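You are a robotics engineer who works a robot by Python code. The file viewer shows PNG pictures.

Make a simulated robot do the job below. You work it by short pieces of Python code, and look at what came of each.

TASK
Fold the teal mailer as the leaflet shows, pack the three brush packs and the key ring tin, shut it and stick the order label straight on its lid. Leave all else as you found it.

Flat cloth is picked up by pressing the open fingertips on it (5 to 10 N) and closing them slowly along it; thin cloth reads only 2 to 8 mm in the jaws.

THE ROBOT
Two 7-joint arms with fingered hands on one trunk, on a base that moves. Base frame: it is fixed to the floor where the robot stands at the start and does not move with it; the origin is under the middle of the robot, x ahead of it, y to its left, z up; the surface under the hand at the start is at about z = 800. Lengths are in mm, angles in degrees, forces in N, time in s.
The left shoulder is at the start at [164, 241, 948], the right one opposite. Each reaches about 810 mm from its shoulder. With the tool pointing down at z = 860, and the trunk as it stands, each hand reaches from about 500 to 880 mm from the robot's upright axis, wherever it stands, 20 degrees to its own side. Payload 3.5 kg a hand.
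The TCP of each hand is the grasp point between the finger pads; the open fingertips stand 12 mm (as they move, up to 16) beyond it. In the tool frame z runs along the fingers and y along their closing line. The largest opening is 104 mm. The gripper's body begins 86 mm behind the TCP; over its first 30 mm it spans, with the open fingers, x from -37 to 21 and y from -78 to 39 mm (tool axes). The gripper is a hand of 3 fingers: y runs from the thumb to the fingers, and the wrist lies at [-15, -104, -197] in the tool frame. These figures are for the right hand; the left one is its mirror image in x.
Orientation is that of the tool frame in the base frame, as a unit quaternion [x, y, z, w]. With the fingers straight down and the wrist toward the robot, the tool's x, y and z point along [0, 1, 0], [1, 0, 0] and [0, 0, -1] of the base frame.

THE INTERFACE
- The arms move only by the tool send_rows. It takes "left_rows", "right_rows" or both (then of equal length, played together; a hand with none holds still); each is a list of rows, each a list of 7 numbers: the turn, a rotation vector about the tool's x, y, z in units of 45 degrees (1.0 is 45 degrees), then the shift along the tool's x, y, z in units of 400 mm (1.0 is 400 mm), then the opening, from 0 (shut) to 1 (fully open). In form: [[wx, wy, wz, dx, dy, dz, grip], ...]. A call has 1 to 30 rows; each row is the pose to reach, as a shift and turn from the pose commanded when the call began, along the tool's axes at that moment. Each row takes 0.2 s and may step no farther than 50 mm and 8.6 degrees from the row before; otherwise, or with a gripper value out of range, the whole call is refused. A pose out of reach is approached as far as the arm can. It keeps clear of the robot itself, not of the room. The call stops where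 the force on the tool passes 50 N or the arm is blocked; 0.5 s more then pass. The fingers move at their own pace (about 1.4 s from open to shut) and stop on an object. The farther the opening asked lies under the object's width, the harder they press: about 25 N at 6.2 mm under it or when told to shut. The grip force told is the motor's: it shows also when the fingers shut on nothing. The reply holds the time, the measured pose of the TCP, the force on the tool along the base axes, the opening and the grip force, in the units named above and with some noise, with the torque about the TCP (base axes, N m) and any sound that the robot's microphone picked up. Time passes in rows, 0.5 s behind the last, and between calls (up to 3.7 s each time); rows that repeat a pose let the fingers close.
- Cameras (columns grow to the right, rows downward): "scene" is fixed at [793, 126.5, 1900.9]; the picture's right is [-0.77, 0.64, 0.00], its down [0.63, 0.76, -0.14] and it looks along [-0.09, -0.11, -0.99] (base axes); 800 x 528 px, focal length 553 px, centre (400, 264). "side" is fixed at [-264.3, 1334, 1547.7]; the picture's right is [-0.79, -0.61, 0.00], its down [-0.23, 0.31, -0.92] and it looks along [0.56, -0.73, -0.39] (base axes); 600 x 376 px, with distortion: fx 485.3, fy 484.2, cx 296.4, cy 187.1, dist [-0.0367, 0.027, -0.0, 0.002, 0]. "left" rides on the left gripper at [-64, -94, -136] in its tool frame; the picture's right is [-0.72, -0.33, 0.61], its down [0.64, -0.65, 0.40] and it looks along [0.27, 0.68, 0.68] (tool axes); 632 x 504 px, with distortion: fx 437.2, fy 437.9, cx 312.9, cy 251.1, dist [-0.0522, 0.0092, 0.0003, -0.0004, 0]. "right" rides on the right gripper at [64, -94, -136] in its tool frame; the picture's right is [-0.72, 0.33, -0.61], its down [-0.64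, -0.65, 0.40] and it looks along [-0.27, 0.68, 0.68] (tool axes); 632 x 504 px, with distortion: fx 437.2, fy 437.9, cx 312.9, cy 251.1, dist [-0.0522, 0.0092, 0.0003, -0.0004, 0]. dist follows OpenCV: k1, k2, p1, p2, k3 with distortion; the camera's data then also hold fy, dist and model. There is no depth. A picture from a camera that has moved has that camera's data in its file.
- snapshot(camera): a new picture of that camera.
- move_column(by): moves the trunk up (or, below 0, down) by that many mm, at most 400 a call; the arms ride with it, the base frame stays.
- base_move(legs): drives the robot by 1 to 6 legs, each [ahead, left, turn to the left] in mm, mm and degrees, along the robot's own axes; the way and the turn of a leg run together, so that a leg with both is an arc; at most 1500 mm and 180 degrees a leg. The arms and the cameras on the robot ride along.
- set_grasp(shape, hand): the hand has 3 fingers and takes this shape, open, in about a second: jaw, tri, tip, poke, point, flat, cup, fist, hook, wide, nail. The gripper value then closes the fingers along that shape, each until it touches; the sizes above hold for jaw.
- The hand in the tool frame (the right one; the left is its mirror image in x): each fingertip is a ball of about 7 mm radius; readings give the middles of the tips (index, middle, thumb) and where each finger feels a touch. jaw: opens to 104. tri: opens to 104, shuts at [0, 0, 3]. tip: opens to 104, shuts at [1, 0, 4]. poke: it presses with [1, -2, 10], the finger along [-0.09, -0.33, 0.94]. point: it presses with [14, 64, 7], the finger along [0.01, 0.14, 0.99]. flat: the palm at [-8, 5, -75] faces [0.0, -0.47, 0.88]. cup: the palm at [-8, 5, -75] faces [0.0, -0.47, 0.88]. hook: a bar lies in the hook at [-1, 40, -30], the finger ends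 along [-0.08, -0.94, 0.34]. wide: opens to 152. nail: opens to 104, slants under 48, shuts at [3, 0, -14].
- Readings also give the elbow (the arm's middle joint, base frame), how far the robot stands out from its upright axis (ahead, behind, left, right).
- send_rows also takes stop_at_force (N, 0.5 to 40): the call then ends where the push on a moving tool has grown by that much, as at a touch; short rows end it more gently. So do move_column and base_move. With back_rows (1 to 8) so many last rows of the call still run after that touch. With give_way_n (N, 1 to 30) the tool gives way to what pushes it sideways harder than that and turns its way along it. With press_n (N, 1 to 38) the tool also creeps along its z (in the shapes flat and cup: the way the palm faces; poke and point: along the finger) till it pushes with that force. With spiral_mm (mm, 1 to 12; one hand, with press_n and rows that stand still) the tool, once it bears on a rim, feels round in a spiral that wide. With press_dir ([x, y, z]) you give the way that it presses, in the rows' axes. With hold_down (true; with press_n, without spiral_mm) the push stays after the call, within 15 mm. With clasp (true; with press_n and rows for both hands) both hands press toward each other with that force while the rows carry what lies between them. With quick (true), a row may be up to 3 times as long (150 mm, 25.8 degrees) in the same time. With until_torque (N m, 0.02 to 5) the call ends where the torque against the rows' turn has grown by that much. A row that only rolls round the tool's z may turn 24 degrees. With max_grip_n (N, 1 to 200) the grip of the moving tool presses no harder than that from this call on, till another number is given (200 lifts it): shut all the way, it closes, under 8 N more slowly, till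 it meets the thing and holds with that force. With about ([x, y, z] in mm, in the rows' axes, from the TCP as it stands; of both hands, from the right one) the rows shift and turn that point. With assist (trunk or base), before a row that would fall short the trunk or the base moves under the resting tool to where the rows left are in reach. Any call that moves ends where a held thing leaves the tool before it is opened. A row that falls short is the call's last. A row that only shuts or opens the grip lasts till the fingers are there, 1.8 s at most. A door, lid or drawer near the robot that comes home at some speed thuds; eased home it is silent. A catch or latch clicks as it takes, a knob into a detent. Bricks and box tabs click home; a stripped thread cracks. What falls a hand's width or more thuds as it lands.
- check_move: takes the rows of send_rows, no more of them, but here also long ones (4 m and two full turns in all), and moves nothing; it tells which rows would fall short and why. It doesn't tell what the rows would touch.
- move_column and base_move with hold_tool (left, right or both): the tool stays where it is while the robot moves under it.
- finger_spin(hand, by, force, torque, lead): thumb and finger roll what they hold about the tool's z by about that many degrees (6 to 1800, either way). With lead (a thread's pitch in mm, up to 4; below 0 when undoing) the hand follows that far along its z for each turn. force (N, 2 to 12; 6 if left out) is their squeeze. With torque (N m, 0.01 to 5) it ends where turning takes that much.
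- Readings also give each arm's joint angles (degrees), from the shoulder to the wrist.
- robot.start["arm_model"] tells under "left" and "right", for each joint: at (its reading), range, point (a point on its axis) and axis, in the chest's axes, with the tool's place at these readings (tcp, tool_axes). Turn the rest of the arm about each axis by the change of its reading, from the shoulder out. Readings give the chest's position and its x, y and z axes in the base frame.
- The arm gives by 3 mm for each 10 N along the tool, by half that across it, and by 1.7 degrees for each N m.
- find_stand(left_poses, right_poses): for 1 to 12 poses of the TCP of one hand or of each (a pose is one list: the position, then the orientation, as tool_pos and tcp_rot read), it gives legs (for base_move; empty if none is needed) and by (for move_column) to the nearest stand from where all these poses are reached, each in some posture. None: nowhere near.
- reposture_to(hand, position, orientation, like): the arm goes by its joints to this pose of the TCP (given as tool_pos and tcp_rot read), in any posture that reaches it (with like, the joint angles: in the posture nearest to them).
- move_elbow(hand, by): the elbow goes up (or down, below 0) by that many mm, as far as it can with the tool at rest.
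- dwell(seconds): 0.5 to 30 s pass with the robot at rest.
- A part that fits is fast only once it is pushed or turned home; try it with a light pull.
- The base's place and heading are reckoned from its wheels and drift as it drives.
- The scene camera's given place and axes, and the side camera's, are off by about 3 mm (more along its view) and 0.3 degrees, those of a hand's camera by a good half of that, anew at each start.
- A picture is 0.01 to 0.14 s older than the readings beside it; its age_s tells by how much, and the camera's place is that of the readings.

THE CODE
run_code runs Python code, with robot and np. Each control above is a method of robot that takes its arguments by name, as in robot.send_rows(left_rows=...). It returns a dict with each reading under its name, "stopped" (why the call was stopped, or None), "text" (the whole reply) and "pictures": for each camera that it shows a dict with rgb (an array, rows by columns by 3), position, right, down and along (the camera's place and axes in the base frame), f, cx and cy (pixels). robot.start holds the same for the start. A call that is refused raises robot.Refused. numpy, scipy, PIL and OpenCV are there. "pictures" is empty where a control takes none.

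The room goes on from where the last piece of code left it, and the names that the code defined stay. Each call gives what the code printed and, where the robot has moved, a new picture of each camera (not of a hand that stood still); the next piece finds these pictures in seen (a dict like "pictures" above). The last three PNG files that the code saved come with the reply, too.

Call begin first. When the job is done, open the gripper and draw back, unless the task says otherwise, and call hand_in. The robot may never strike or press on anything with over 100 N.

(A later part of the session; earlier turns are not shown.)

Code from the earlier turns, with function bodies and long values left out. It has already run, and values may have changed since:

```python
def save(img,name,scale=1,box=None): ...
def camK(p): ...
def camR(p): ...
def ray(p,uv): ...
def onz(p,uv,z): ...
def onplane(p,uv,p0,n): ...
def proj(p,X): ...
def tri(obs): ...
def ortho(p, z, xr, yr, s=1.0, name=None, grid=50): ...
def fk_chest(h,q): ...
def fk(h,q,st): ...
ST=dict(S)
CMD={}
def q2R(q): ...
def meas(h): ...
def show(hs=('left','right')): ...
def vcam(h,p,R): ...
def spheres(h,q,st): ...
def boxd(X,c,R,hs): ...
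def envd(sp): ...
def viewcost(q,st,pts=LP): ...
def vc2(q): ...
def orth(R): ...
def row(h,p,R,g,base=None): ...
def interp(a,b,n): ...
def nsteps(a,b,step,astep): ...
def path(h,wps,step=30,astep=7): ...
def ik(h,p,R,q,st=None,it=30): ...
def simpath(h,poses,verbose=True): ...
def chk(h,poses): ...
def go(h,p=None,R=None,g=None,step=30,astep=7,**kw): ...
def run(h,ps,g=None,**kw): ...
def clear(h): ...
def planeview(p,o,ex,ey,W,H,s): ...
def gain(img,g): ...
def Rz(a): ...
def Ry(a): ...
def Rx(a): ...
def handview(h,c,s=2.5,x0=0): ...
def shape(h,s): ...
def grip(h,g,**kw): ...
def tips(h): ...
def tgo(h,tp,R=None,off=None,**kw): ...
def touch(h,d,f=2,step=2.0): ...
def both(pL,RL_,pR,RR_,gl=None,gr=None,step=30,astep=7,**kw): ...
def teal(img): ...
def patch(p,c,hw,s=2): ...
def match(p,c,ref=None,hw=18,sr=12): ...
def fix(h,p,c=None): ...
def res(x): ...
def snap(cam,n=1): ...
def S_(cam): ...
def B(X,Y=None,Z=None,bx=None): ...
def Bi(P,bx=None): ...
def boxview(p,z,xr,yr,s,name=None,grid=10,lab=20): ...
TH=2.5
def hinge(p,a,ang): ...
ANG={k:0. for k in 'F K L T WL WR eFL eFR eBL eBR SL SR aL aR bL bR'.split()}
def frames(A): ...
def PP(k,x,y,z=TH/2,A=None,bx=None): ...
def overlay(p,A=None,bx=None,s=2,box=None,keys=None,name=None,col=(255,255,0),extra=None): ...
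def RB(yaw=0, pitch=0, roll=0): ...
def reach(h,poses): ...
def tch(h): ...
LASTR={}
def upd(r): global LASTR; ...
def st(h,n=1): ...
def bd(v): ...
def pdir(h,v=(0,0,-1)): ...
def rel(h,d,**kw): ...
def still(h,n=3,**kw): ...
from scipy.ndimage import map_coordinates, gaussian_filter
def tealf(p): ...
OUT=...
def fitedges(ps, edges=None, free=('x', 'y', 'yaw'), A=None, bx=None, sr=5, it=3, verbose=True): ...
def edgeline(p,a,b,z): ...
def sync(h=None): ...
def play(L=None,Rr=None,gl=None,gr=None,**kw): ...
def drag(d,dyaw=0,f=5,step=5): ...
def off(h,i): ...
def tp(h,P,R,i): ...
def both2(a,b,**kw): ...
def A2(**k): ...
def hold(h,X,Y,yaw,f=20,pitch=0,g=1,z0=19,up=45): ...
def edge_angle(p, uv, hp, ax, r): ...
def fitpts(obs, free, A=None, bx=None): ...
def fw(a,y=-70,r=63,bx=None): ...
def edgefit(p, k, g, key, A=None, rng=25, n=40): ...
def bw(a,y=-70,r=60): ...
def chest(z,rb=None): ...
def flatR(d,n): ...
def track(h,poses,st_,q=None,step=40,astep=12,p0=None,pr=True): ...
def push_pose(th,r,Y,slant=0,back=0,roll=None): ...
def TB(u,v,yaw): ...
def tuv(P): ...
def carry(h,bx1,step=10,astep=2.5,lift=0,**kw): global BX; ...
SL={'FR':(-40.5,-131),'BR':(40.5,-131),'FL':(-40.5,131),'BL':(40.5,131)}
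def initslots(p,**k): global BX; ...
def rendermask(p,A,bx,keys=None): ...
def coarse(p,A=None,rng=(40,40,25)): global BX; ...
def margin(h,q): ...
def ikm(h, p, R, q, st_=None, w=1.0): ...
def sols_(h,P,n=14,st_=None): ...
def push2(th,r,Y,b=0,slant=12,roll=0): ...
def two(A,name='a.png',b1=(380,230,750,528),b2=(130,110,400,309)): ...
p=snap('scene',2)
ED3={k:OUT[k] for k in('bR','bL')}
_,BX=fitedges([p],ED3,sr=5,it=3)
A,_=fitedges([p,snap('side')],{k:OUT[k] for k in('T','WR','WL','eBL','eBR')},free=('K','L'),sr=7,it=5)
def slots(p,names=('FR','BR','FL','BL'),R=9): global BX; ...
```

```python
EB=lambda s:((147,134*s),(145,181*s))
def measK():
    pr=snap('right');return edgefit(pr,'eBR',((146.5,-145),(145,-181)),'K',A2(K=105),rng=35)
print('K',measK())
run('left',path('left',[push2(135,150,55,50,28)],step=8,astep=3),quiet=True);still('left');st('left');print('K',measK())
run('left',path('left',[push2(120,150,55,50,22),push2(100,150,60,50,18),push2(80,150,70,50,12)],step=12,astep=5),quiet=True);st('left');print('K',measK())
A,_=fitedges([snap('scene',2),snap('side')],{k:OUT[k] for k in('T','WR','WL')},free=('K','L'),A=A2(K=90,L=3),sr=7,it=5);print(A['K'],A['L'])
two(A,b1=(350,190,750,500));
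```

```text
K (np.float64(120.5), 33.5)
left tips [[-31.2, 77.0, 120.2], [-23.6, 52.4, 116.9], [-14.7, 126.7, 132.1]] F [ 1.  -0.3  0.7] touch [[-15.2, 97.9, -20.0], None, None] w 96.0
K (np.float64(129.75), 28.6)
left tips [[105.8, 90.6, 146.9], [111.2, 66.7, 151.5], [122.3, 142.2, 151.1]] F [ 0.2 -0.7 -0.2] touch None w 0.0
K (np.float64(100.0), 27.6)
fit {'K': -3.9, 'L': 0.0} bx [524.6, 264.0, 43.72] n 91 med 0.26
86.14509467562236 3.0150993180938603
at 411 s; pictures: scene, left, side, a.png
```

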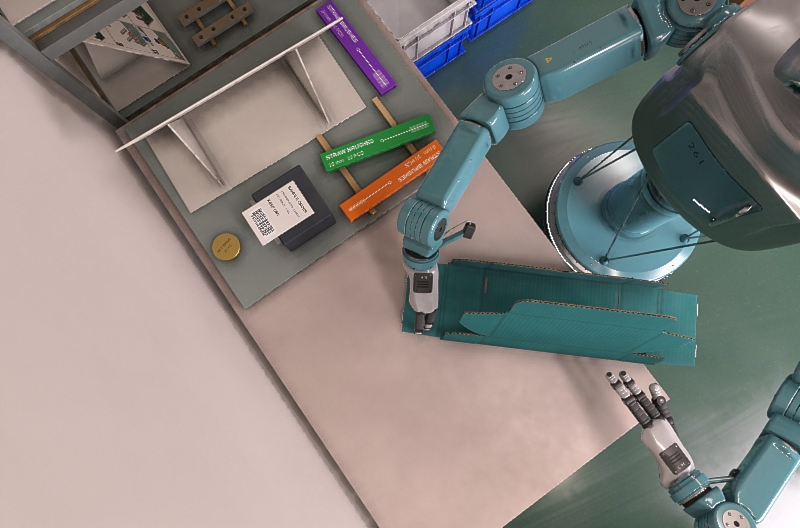

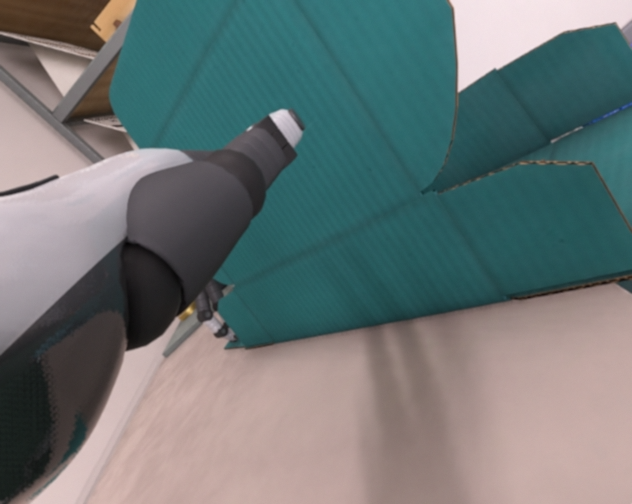

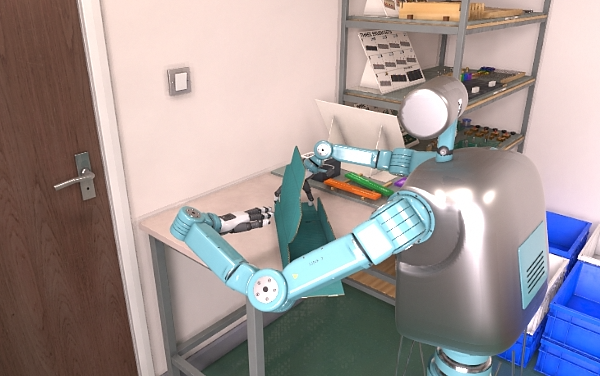

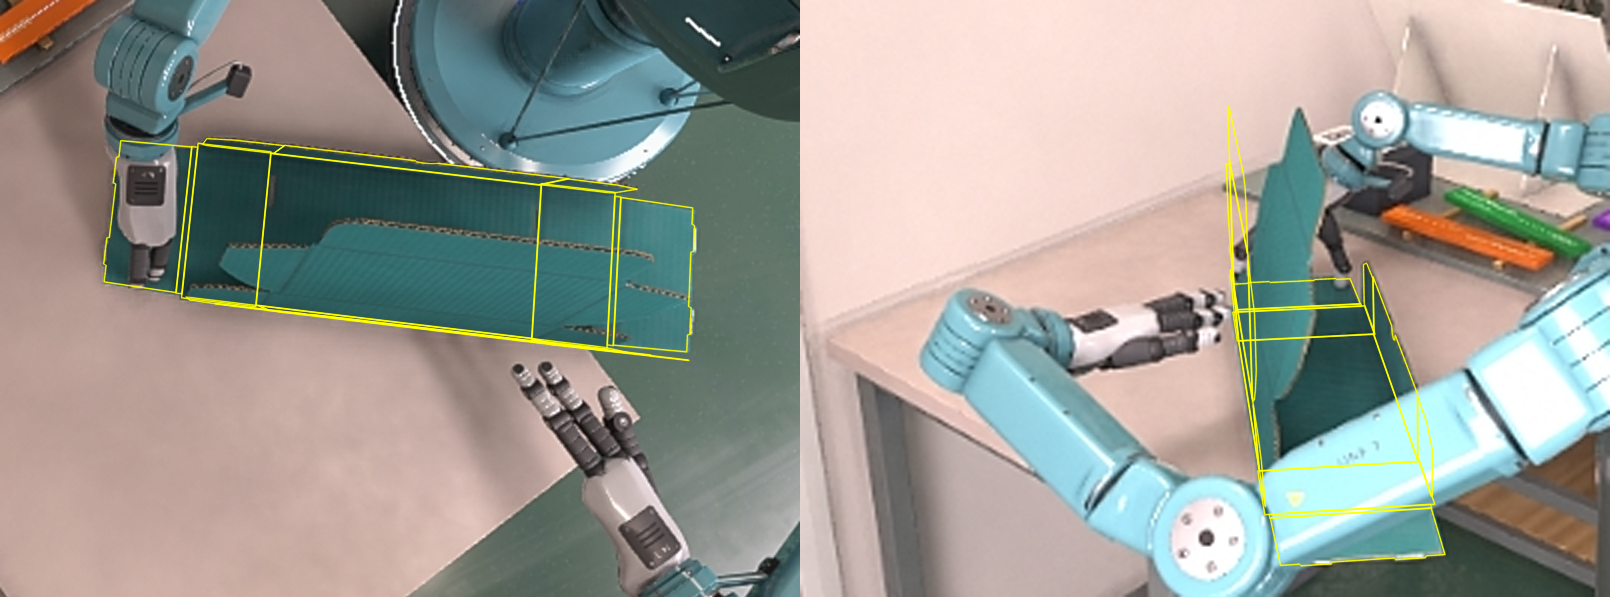

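```python
ANG.update(K=100,L=5)
go('left',CMD['left'][0]+bd((40,130,60)),quiet=True)
rel('right',(0,0,25),step=8);rel('right',(-20,0,85))
go('right',B(-110,-150,125),RB(0,0),g=0.35,quiet=True);go('right',B(-77,-35,110),RB(0,0),quiet=True);go('right',B(-77,-35,55),step=12,quiet=True)
grip('right',0,max_grip_n=25);still('right',3);st('right')
tgt=TB(115,-235,18);print(tgt)
carry('right',tgt-[0,0,6],step=5,astep=1.5);st('right');BX=tgt.copy()
p=snap('scene',2);coarse(p,rng=(30,30,15));slots(p)
overlay(p,box=(380,200,750,500),s=2,name='a.png');
```

```text
off right 10.2 2.8
right tips [[-75.0, -30.1, 51.5], [-75.0, -47.3, 52.7], [-87.4, -36.6, 53.0]] F [-0.2  0.2  0.2] touch [[5.5, -2.7, 3.9], [-11.0, -2.0, 3.5], [0.8, -5.2, 3.3]] w 0.1
[553.3 296.9  13.9]
right tips [[-74.8, -29.3, 50.8], [-73.8, -46.5, 50.7], [-87.1, -35.8, 52.3]] F [ 0.6  0.7 -0.6] touch [[6.2, -1.5, 3.6], [-12.8, -0.8, 3.5], [-0.2, -4.9, 3.4]] w 0.1
coarse [542.6 301.3  11.5]
dict_keys(['FR', 'FL'])
{} [532.9 300.1  15.6] res [ 0.7  0.5 -0.7 -0.4]
at 430 s; pictures: scene, right, left, side, a.png
```

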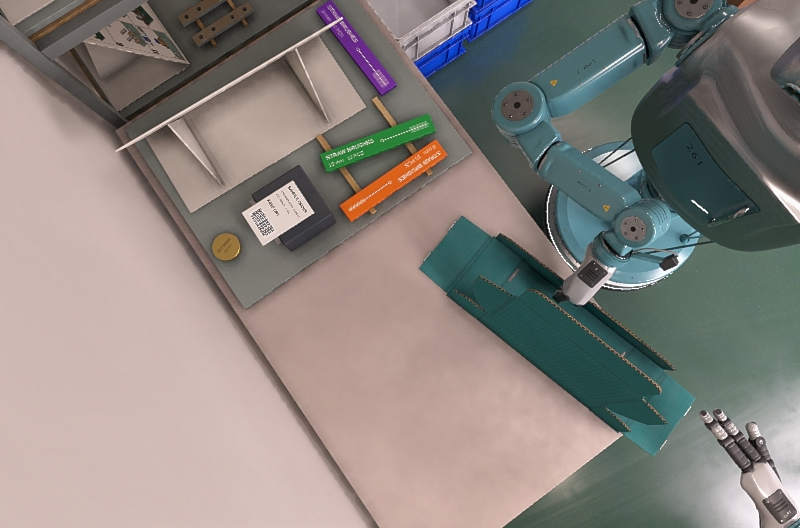

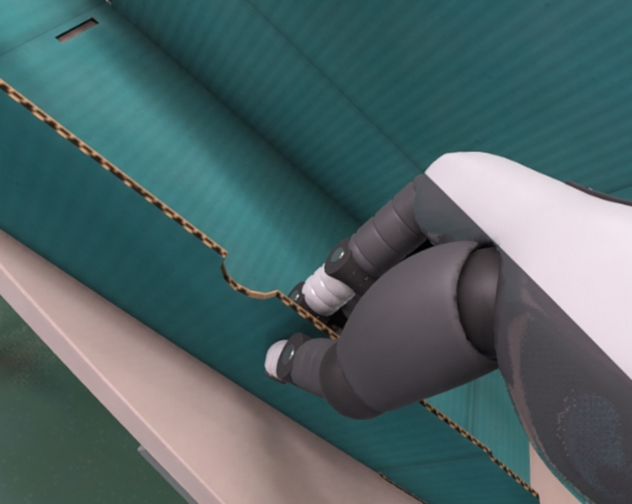

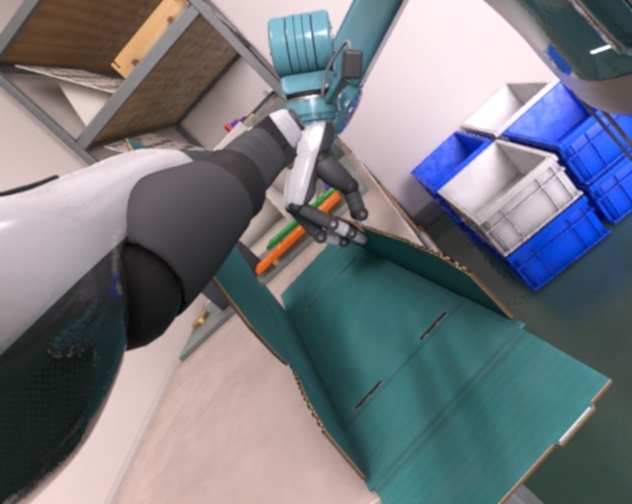

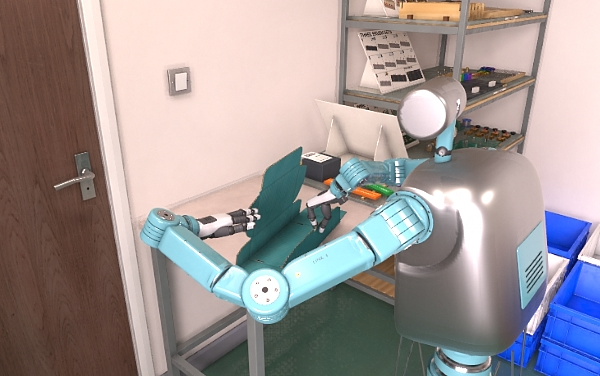

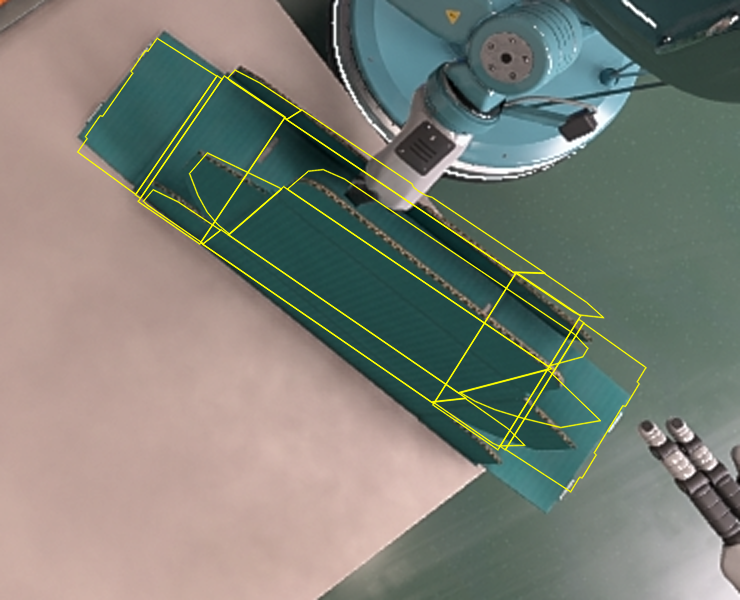

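```python
_,BX=fitpts([(p,'bR',(-71.5,-288.5),(462,215.5)),(p,'bR',(71.5,-288.5),(419.5,267)),(p,'bL',(-71.5,288.5),(694,397)),(p,'bL',(71.5,288.5),(655,455.5))],['x','y','yaw'])
grip('right',0.4,max_grip_n=200);rel('right',(0,0,50),step=12)
hold('right',-17,-30,0,20,pitch=-1,g=0.68,up=100)
p=snap('scene',2);pl=snap('left');pr=snap('right')
_,BX=fitedges([p,pl],{'bR':[0,5,10],'bL':[0,1,5,9,10]},sr=6,it=4)
save(np.hstack([overlay(pl,s=1.3),overlay(pr,s=1.3)]),'a.png');overlay(p,box=(380,200,750,500),s=2,name='b.png');
```

```text
{} [541.7 299.7  11.5] res [ 0.7 -0.8 -0.5  1.4  1.6 -0.6 -1.8  0.1]
right tips [[30.2, -22.6, 9.7], [26.2, -40.8, 11.2], [-56.0, -29.2, 11.3]] F [-1.3 -1.7 15.2] touch [[9.3, 46.4, 10.8], [-8.9, 40.3, 11.4], [4.3, -49.5, 10.5]] w 71.1
fit {'x': 2.0, 'y': -3.1, 'yaw': -0.3} bx [543.72, 296.61, 11.24] n 70 med 0.25
at 437 s; pictures: scene, right, side, a.png, b.png
```

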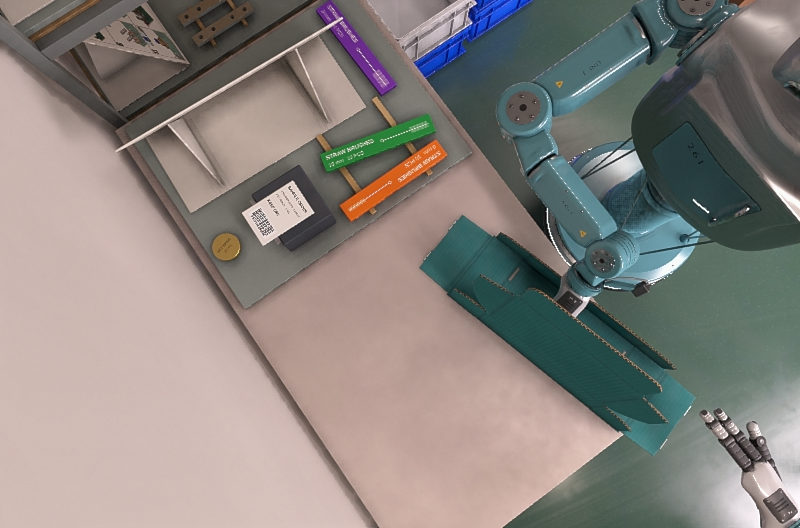

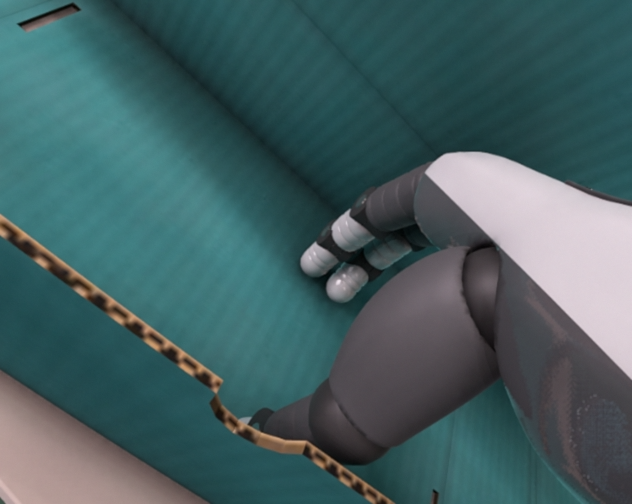

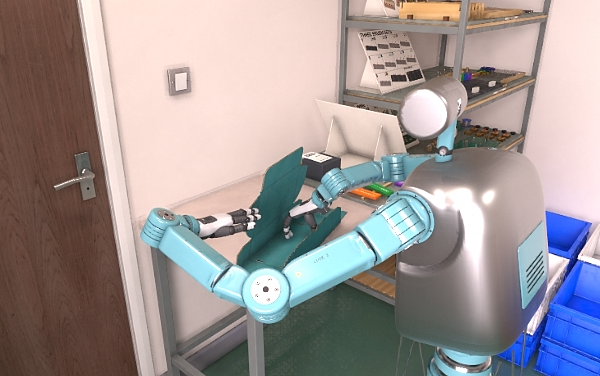

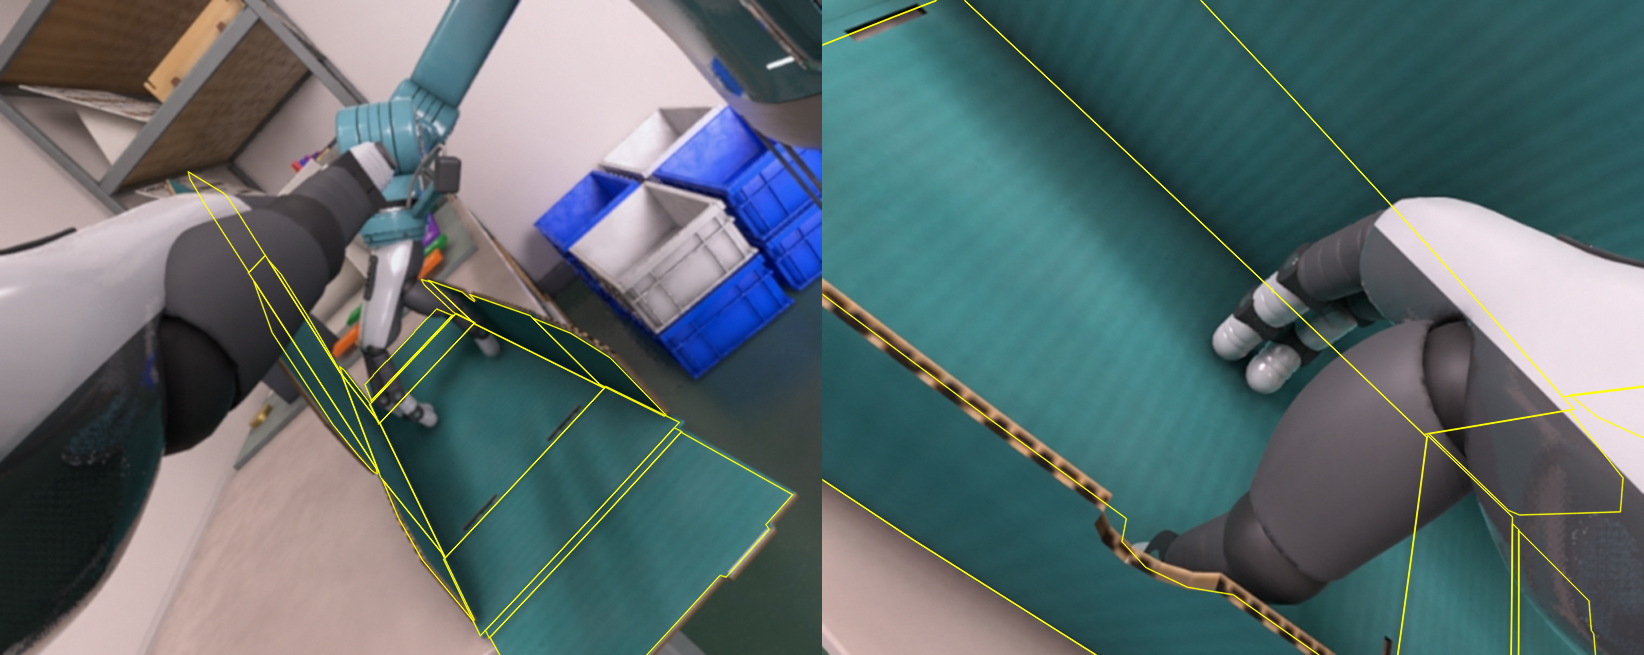

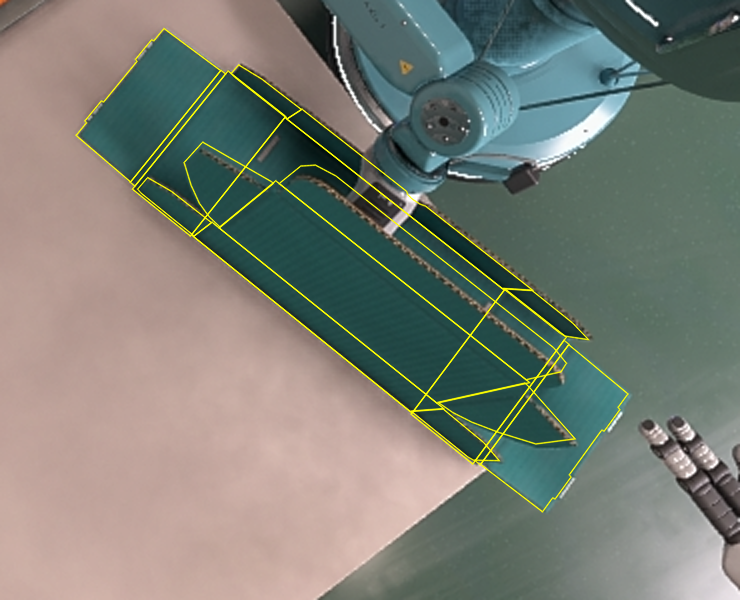

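```python
ANG.update(K=98,L=3,F=91)
shape('left','point');PT=off('left',0);print(ST['left_fingertips'])
def pt(P,yaw,pitch=20,roll=0,h='left'):
    R=RB(yaw,pitch,roll);o=PT*([1,1,1] if h=='left' else [-1,1,1]);return (B(P)-R@o,R)
seq=[pt((0,260,190),-60),pt((20,140,170),-55),pt((70,135,168),-55),pt((118,135,158),-55)]
track('left',seq,ST)
run('left',path('left',seq[:2]),quiet=True);show('left');st('left')
run('left',path('left',seq[2:],step=10),quiet=True);still('left');st('left')
run('left',path('left',[seq[2],seq[1]],step=12),quiet=True)
p=snap('scene',2);ps_=snap('side')
A,_=fitedges([p,ps_],{k:OUT[k] for k in('T','WR','WL','eBL','eBR')},free=('K','L'),A=A2(K=87,L=-4),sr=5,it=4);print(A['K'],A['L'])
two(A,b1=(380,200,750,500));
```

```text
[[-13.7, 64.2, -1.0], [10.0, -7.6, -54.0], [-17.5, 34.8, -27.6]]
left err 0 max 0 [7, 60, 42, 117, 104, -81, -27] elb [149, 759, 942]
left err 0 max 0 [26, 66, 7, 130, 84, -62, -1] elb [195, 761, 964]
left err 0 max 0 [41, 60, -6, 119, 82, -66, -6] elb [235, 742, 953]
left err 0 max 0 [49, 55, -12, 107, 81, -67, -14] elb [267, 721, 945]
left p [500.7, 488.6, 948.7] F [0.0, 0.3, -0.3] w 95.9 gF 0.1 q [1, 91, 18, 130, 93, -36, 1] elb [176, 788, 1083]
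left tips [[18.0, 140.6, 169.9], [-11.0, 223.9, 199.0], [-6.6, 170.4, 184.3]] F [ 0.1  0.3 -0.3] touch None w 95.9
left tips [[117.5, 135.7, 156.6], [87.8, 218.4, 186.1], [92.6, 164.9, 171.4]] F [-0.3 -0.6  0.1] touch [[-10.0, 68.5, 5.0], None, None] w 96.1
fit {'K': -0.5, 'L': 0.1} bx [543.72, 296.61, 11.24] n 215 med 0.5
86.53312404100045 -3.9184892436969774
at 448 s; pictures: scene, right, left, side, a.png
```

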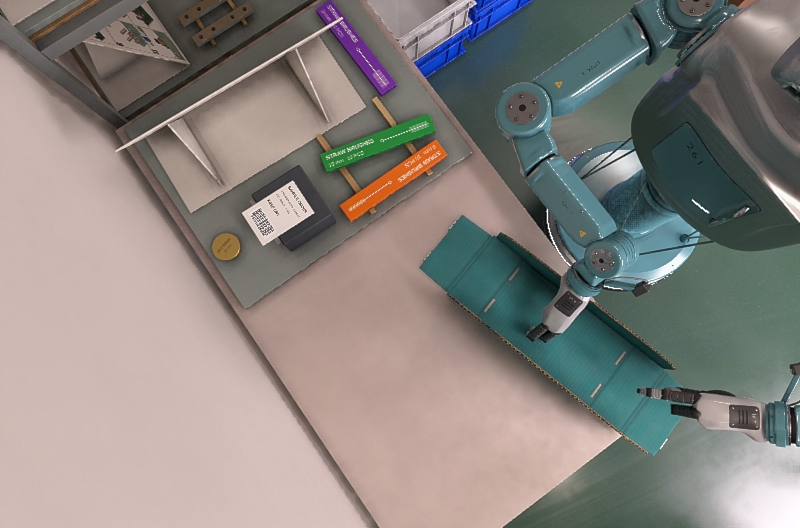

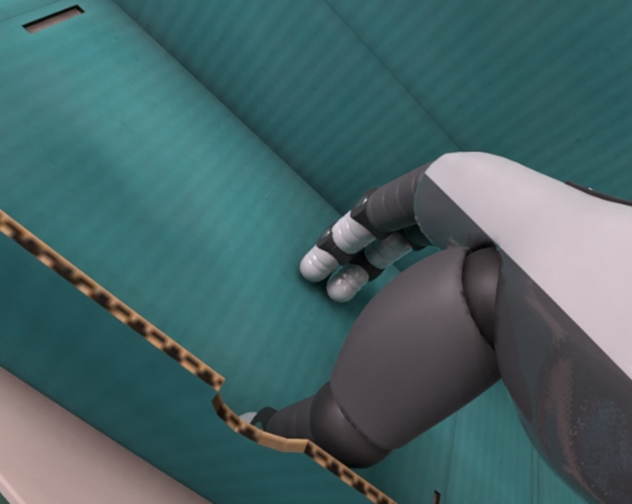

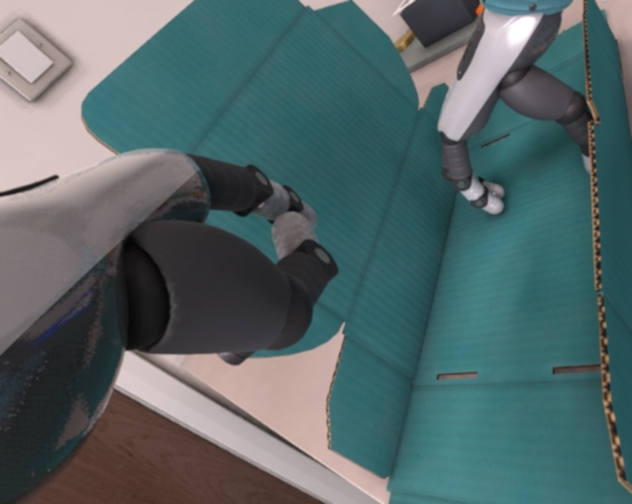

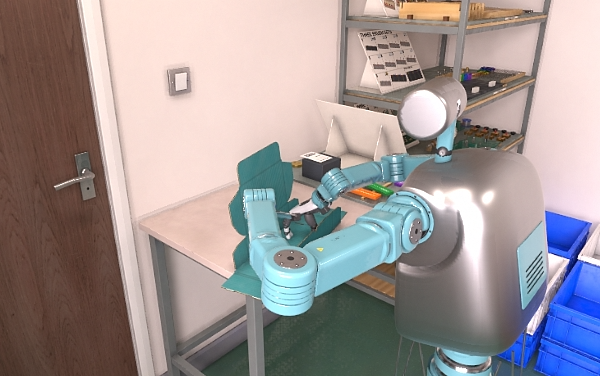

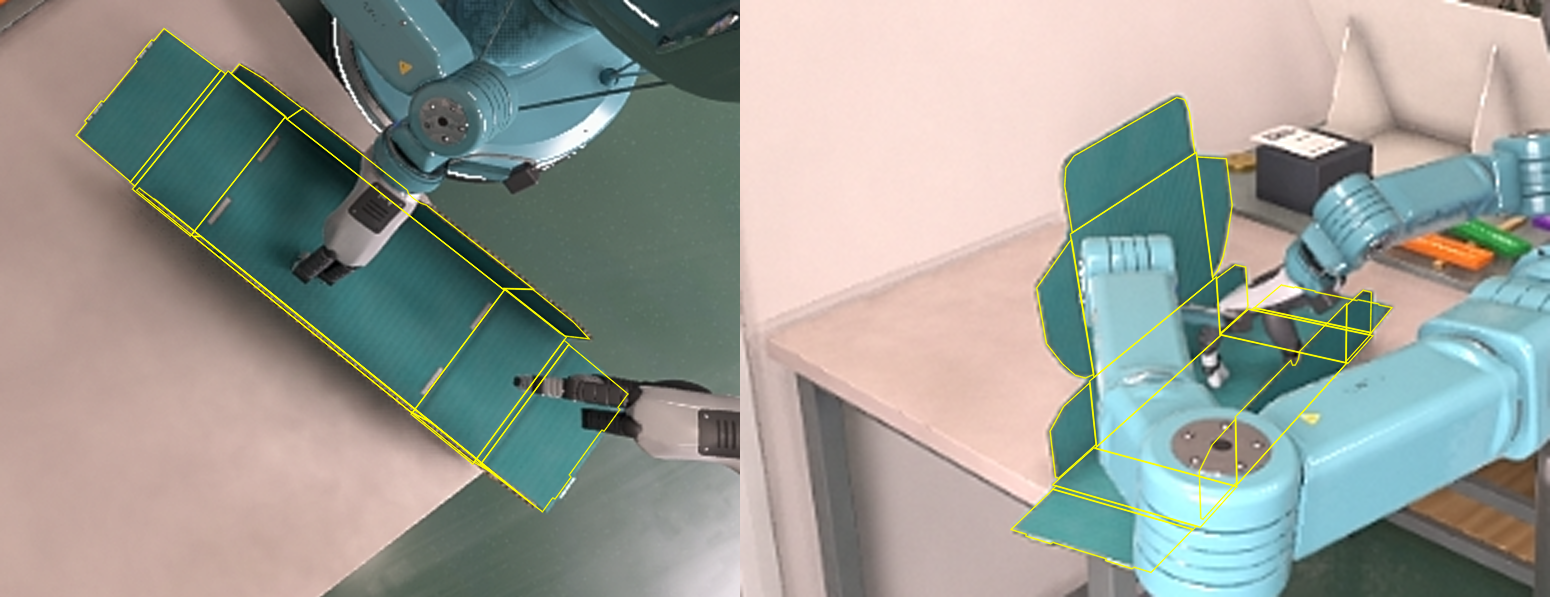

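```python
ANG.update(K=86.5,L=-4)
def ear(k,a,yaw,r=58,z=35,pitch=20,gap=7.5):
    s=1 if k[-1]=='L' else -1;f=-1 if k[1]=='F' else 1
    return pt(Bi(PP(k,f*(76.5+z),s*(134+r),-gap,A2(**{k:a}))),yaw,pitch,h='left' if s>0 else 'right')
seq=[pt((-60,240,130),-80),pt((-100,200,110),-80),ear('eFL',-10,-80)]+[ear('eFL',a,-80) for a in (30,60,90,126)]
track('left',seq,ST)
run('left',path('left',seq[:2]),quiet=True);run('left',path('left',seq[2:3],step=15),quiet=True);show('left');st('left')
for a0,a1 in((-10,45),(45,90),(90,126)):
    run('left',[ear('eFL',a,-80) for a in np.linspace(a0,a1,8)[1:]]+[ear('eFL',a1,-80)]*3,quiet=True);st('left')
p1=snap('left')
run('left',[ear('eFL',a,-80) for a in np.linspace(126,70,9)[1:]],quiet=True);go('left',CMD['left'][0]+bd((10,70,40)),quiet=True)
p2=snap('left');save(np.hstack([overlay(p1,A2(eFL=126),s=1.3),overlay(p2,A2(eFL=92),s=1.3)]),'a.png')
```

```text
left err 0 max 0 [-3, 62, 37, 115, 117, -80, -51] elb [127, 763, 948]
left err 0 max 0 [-9, 56, 38, 128, 111, -76, -45] elb [102, 749, 924]
left err 0 max 0 [-10, 51, 27, 124, 104, -71, -55] elb [91, 733, 900]
left err 0 max 0 [1, 54, 18, 115, 104, -71, -56] elb [129, 738, 904]
left err 0 max 0 [11, 54, 9, 112, 102, -70, -54] elb [159, 733, 900]
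left err 0 max 0 [18, 52, 2, 111, 98, -69, -50] elb [181, 723, 892]
left err 0 max 0 [22, 49, -3, 114, 92, -67, -44] elb [193, 711, 882]
left p [404.8, 524.0, 814.2] F [-0.2, -0.2, -0.8] w 0.1 gF 0.1 q [-8, 49, 27, 124, 103, -73, -54] elb [91, 727, 894]
left tips [[-95.1, 189.4, 35.6], [-86.1, 278.0, 64.2], [-104.6, 227.5, 50.0]] F [-0.2 -0.2 -0.8] touch None w 0.1
left tips [[-42.1, 183.0, 35.0], [-33.8, 269.9, 63.3], [-52.4, 219.5, 49.0]] F [-1.2  0.8 -0.1] touch [[-10.0, 67.2, 5.2], None, None] w 95.8
left tips [[-16.3, 143.4, 35.6], [-8.1, 230.5, 63.6], [-26.6, 179.9, 49.4]] F [0.4 0.6 0.3] touch [[-18.5, 68.1, 4.9], None, None] w 95.8
left tips [[-24.5, 107.2, 35.5], [-15.3, 194.9, 63.5], [-33.9, 144.3, 49.3]] F [0.6 0.8 0. ] touch [[-18.9, 67.8, 4.8], None, None] w 95.8
at 461 s; pictures: scene, left, side, a.png
```

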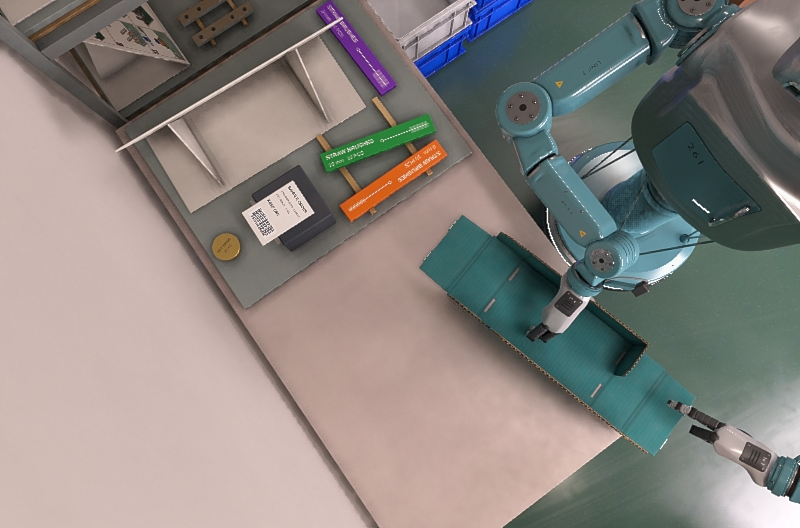

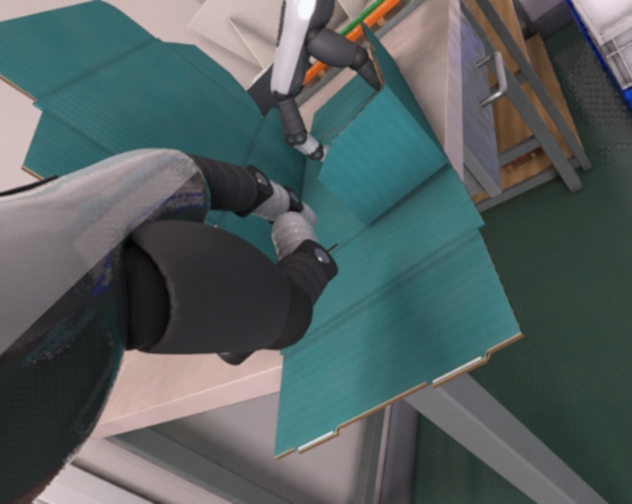

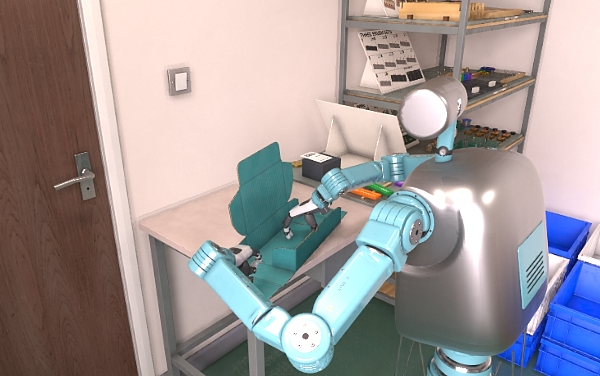

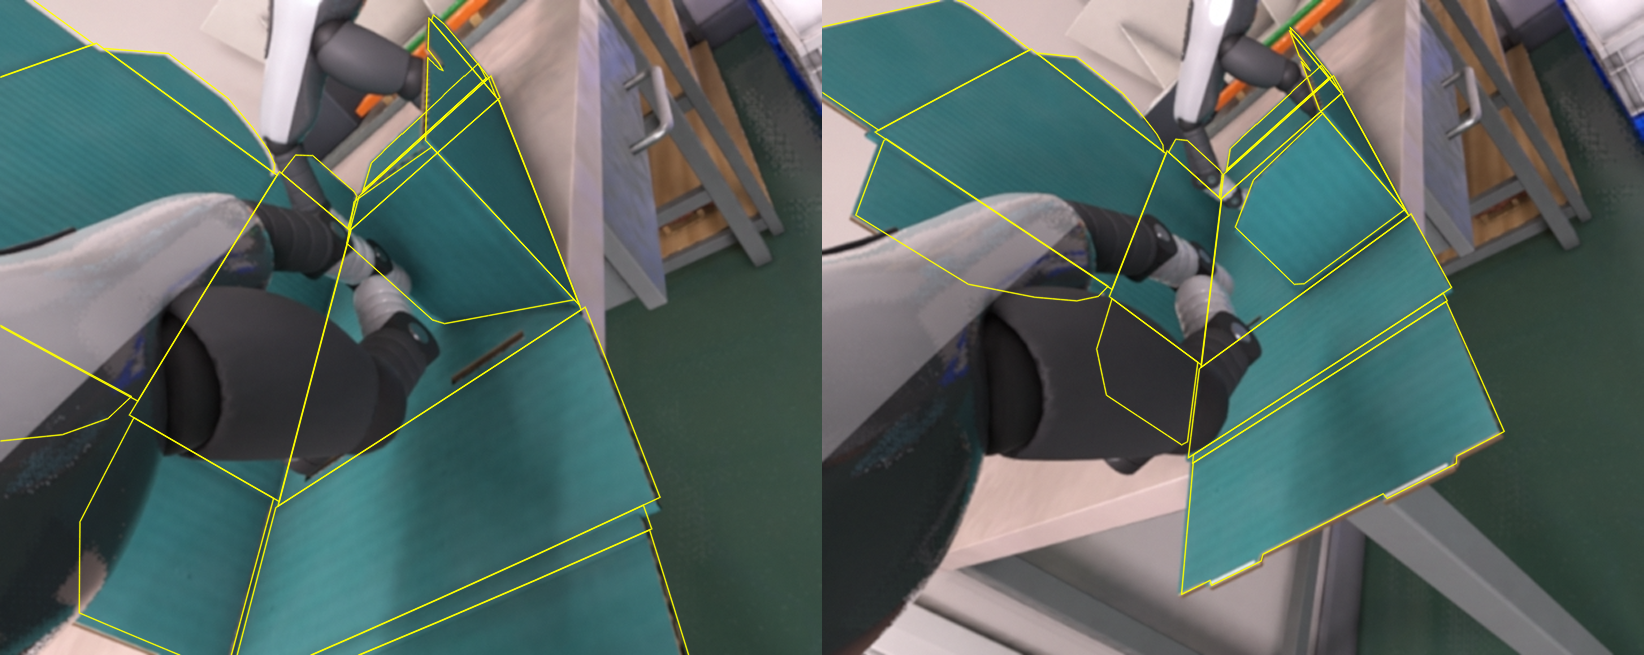

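```python
ANG['eFL']=93
seq=[pt((40,235,70),-90),pt((100,235,45),-92),ear('eBL',-10,-92)]+[ear('eBL',a,-92) for a in (30,60,90,126)]
track('left',seq,ST)
run('left',path('left',seq[:2]),quiet=True);run('left',path('left',seq[2:3],step=15),quiet=True);show('left');st('left')
for a0,a1 in((-10,45),(45,90),(90,127)):
    run('left',[ear('eBL',a,-92) for a in np.linspace(a0,a1,8)[1:]]+[ear('eBL',a1,-92)]*3,quiet=True);st('left')
run('left',[ear('eBL',a,-92) for a in np.linspace(126,70,9)[1:]],quiet=True);run('left',path('left',[pt((30,230,70),-90),pt((60,220,130),-70,0)]),quiet=True)
p=snap('scene',3);p2=snap('left');overlay(p2,A2(eBL=92),s=1.5,name='a.png');overlay(p,A2(eBL=92),box=(560,320,700,460),s=5,name='b.png');
```

```text
left err 0 max 0 [43, 53, -4, 78, 107, -94, -71] elb [253, 721, 929]
left err 0 max 0 [65, 44, -15, 47, 98, -100, -86] elb [325, 680, 953]
left err 0 max 0 [60, 41, -15, 56, 97, -95, -81] elb [322, 669, 934]
left err 0 max 0 [49, 46, -10, 73, 101, -92, -74] elb [282, 691, 913]
left err 0 max 0 [43, 47, -8, 83, 102, -89, -68] elb [262, 696, 902]
left err 0 max 0 [41, 45, -9, 89, 100, -86, -64] elb [259, 691, 894]
left err 0 max 0 [44, 42, -13, 89, 97, -83, -61] elb [275, 676, 890]
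left p [607.9, 562.8, 812.3] F [-0.4, 0.6, -0.6] w 0.1 gF 0.1 q [61, 42, -17, 55, 99, -94, -81] elb [320, 669, 937]
left tips [[98.7, 190.3, 32.9], [126.0, 274.6, 62.4], [97.5, 229.0, 48.0]] F [-0.3  0.7 -0.6] touch None w 0.1
left tips [[47.3, 183.8, 36.2], [73.4, 267.2, 65.1], [45.0, 221.5, 50.7]] F [1.4 0.7 0.2] touch [[-18.3, 66.8, 5.7], None, None] w 95.8
left tips [[23.0, 143.4, 37.8], [49.3, 227.5, 66.5], [20.7, 181.9, 52.1]] F [-0.1  0.7 -0.1] touch [[-9.6, 69.1, 4.5], None, None] w 95.8
left tips [[29.0, 106.1, 37.2], [56.3, 191.1, 66.2], [27.8, 145.6, 51.8]] F [ 0.   0.8 -0.1] touch [[-9.8, 69.4, 5.0], None, None] w 0.0
at 475 s; pictures: scene, left, side, a.png, b.png
```

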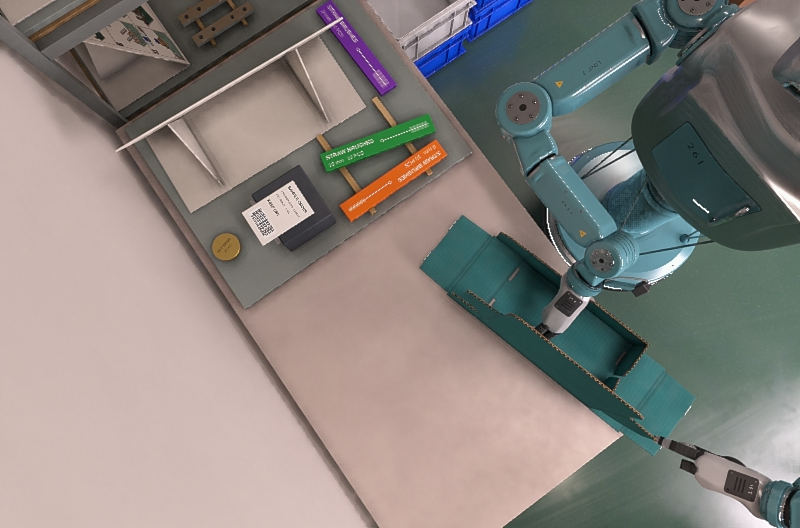

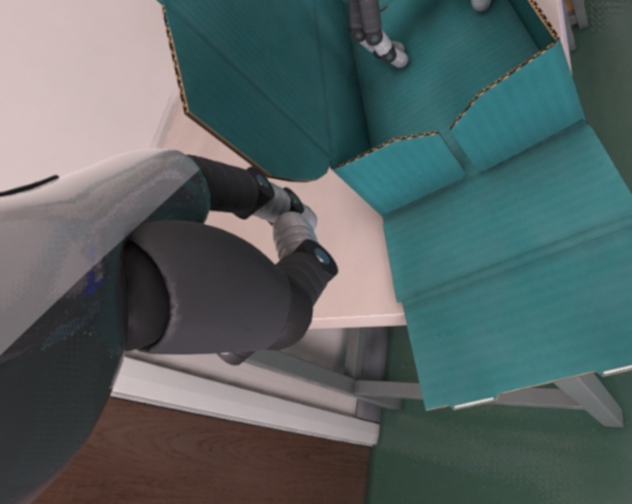

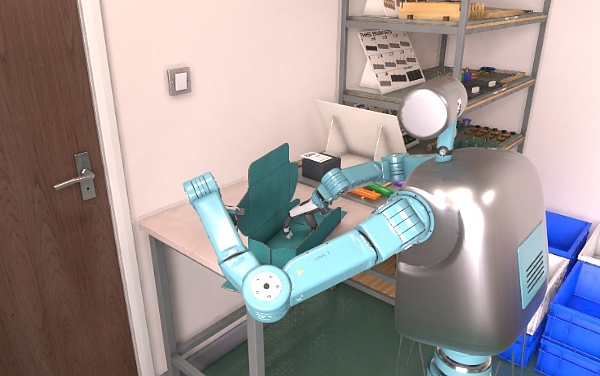

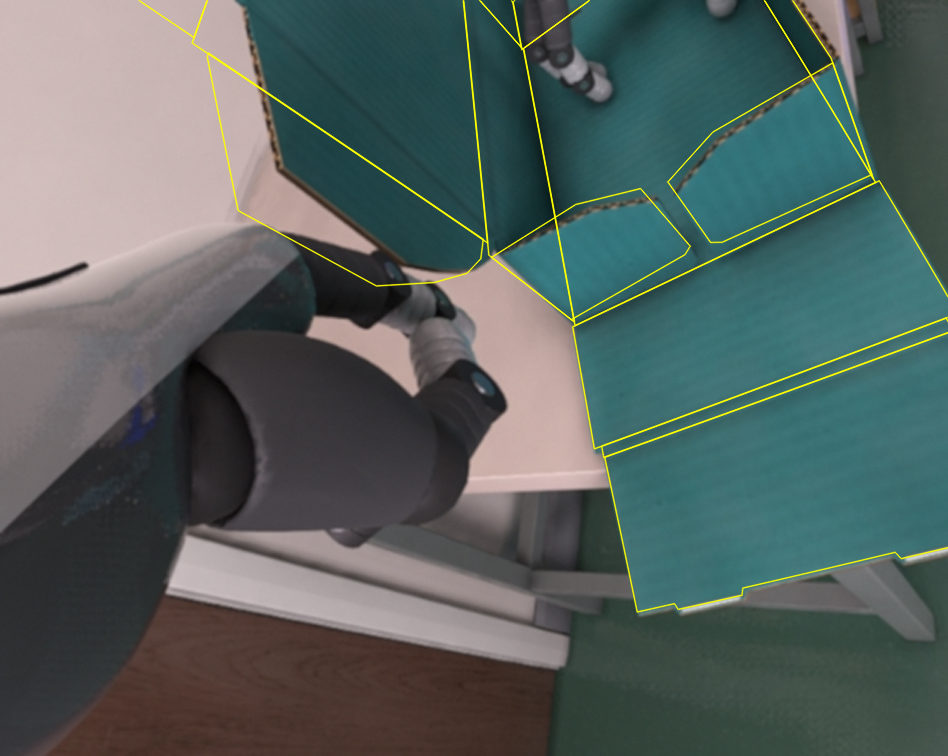

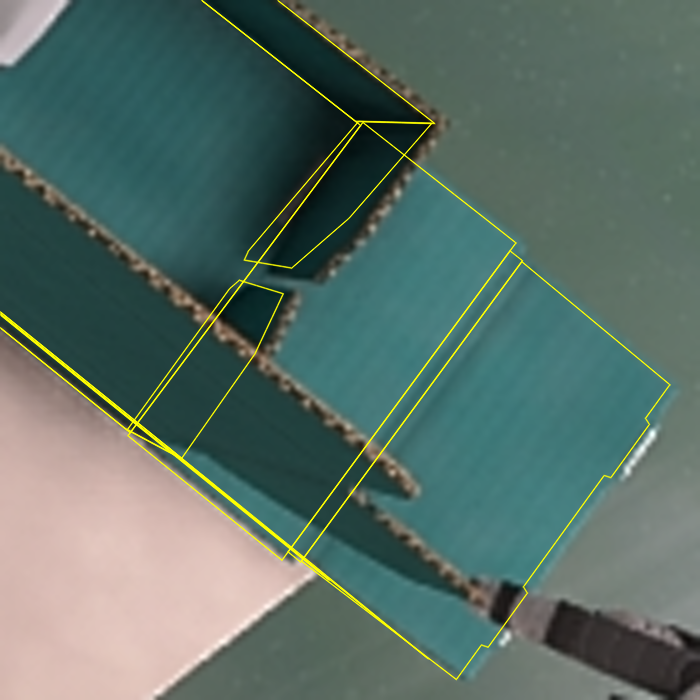

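```python
A,_=fitpts([(p2,'eFL',(-132,206.5),(451,128)),(p2,'eFL',(-147,134),(557,43)),(p2,'eFL',((-147,134),(-145,181)),(510,73)),(p2,'eBL',(132,206.5),(437,133)),(p2,'eBL',(147,134),(337,168)),(p2,'eBL',((147,134),(145,181)),(370,151)),(p2,'WL',(269,190.5),(186,111)),(p2,'WL',((291,128),(269,190.5)),(166,20)),
 (p2,'bL',(71.5,288.5),(425.5,409)),(p2,'SL',(78,210.5),(397,301)),(p2,'SL',(-78,136.5),(586,121))],['F','K','L','eFL','eBL','x','y','yaw'],A2(eBL=90))
```

```text
{'F': np.float64(90.5), 'K': np.float64(91.1), 'L': np.float64(-0.8), 'eFL': np.float64(86.4), 'eBL': np.float64(88.2)} [543.1 297.4  11.2] res [-2.   1.1  0.3 -1.8 -0.5  2.2 -0.5 -2.8 -0.1  0.3  0.8  3.4  2.  -0.3 -0.2 -0.5 -1.3  1.  -0.4]
at 475 s; pictures: none, as the robot has not moved
```

```python
ANG.update(F=90.5,K=91,L=-1,eFL=86.4,eBL=88.2);BX=_.copy()
run('left',path('left',[pt((10,200,60),-90),ear('eBL',78,-92)],step=20),quiet=True)
run('left',[ear('eBL',a,-92) for a in np.linspace(78,133,10)[1:]]+[ear('eBL',133,-92)]*3+[ear('eBL',a,-92) for a in np.linspace(133,75,9)[1:]],quiet=True)
run('left',path('left',[ear('eFL',75,-80)],step=12),quiet=True)
run('left',[ear('eFL',a,-80) for a in np.linspace(75,133,10)[1:]]+[ear('eFL',133,-80)]*3+[ear('eFL',a,-80) for a in np.linspace(133,75,9)[1:]],quiet=True)
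run('left',path('left',[pt((-10,190,100),-70),pt((20,145,170),-55),pt((65,135,168),-55)]),quiet=True)
run('left',path('left',[pt((121,135,158),-55)],step=10),quiet=True)
run('left',path('left',[pt((60,140,168),-55),pt((40,230,150),-65,5),pt((60,220,130),-70,0)],step=15),quiet=True)
p2=snap('left');overlay(p2,A2(eBL=93,eFL=93,K=86.5,L=-4),s=1.5,name='a.png');
```

```text
at 494 s; pictures: scene, left, side, a.png
```

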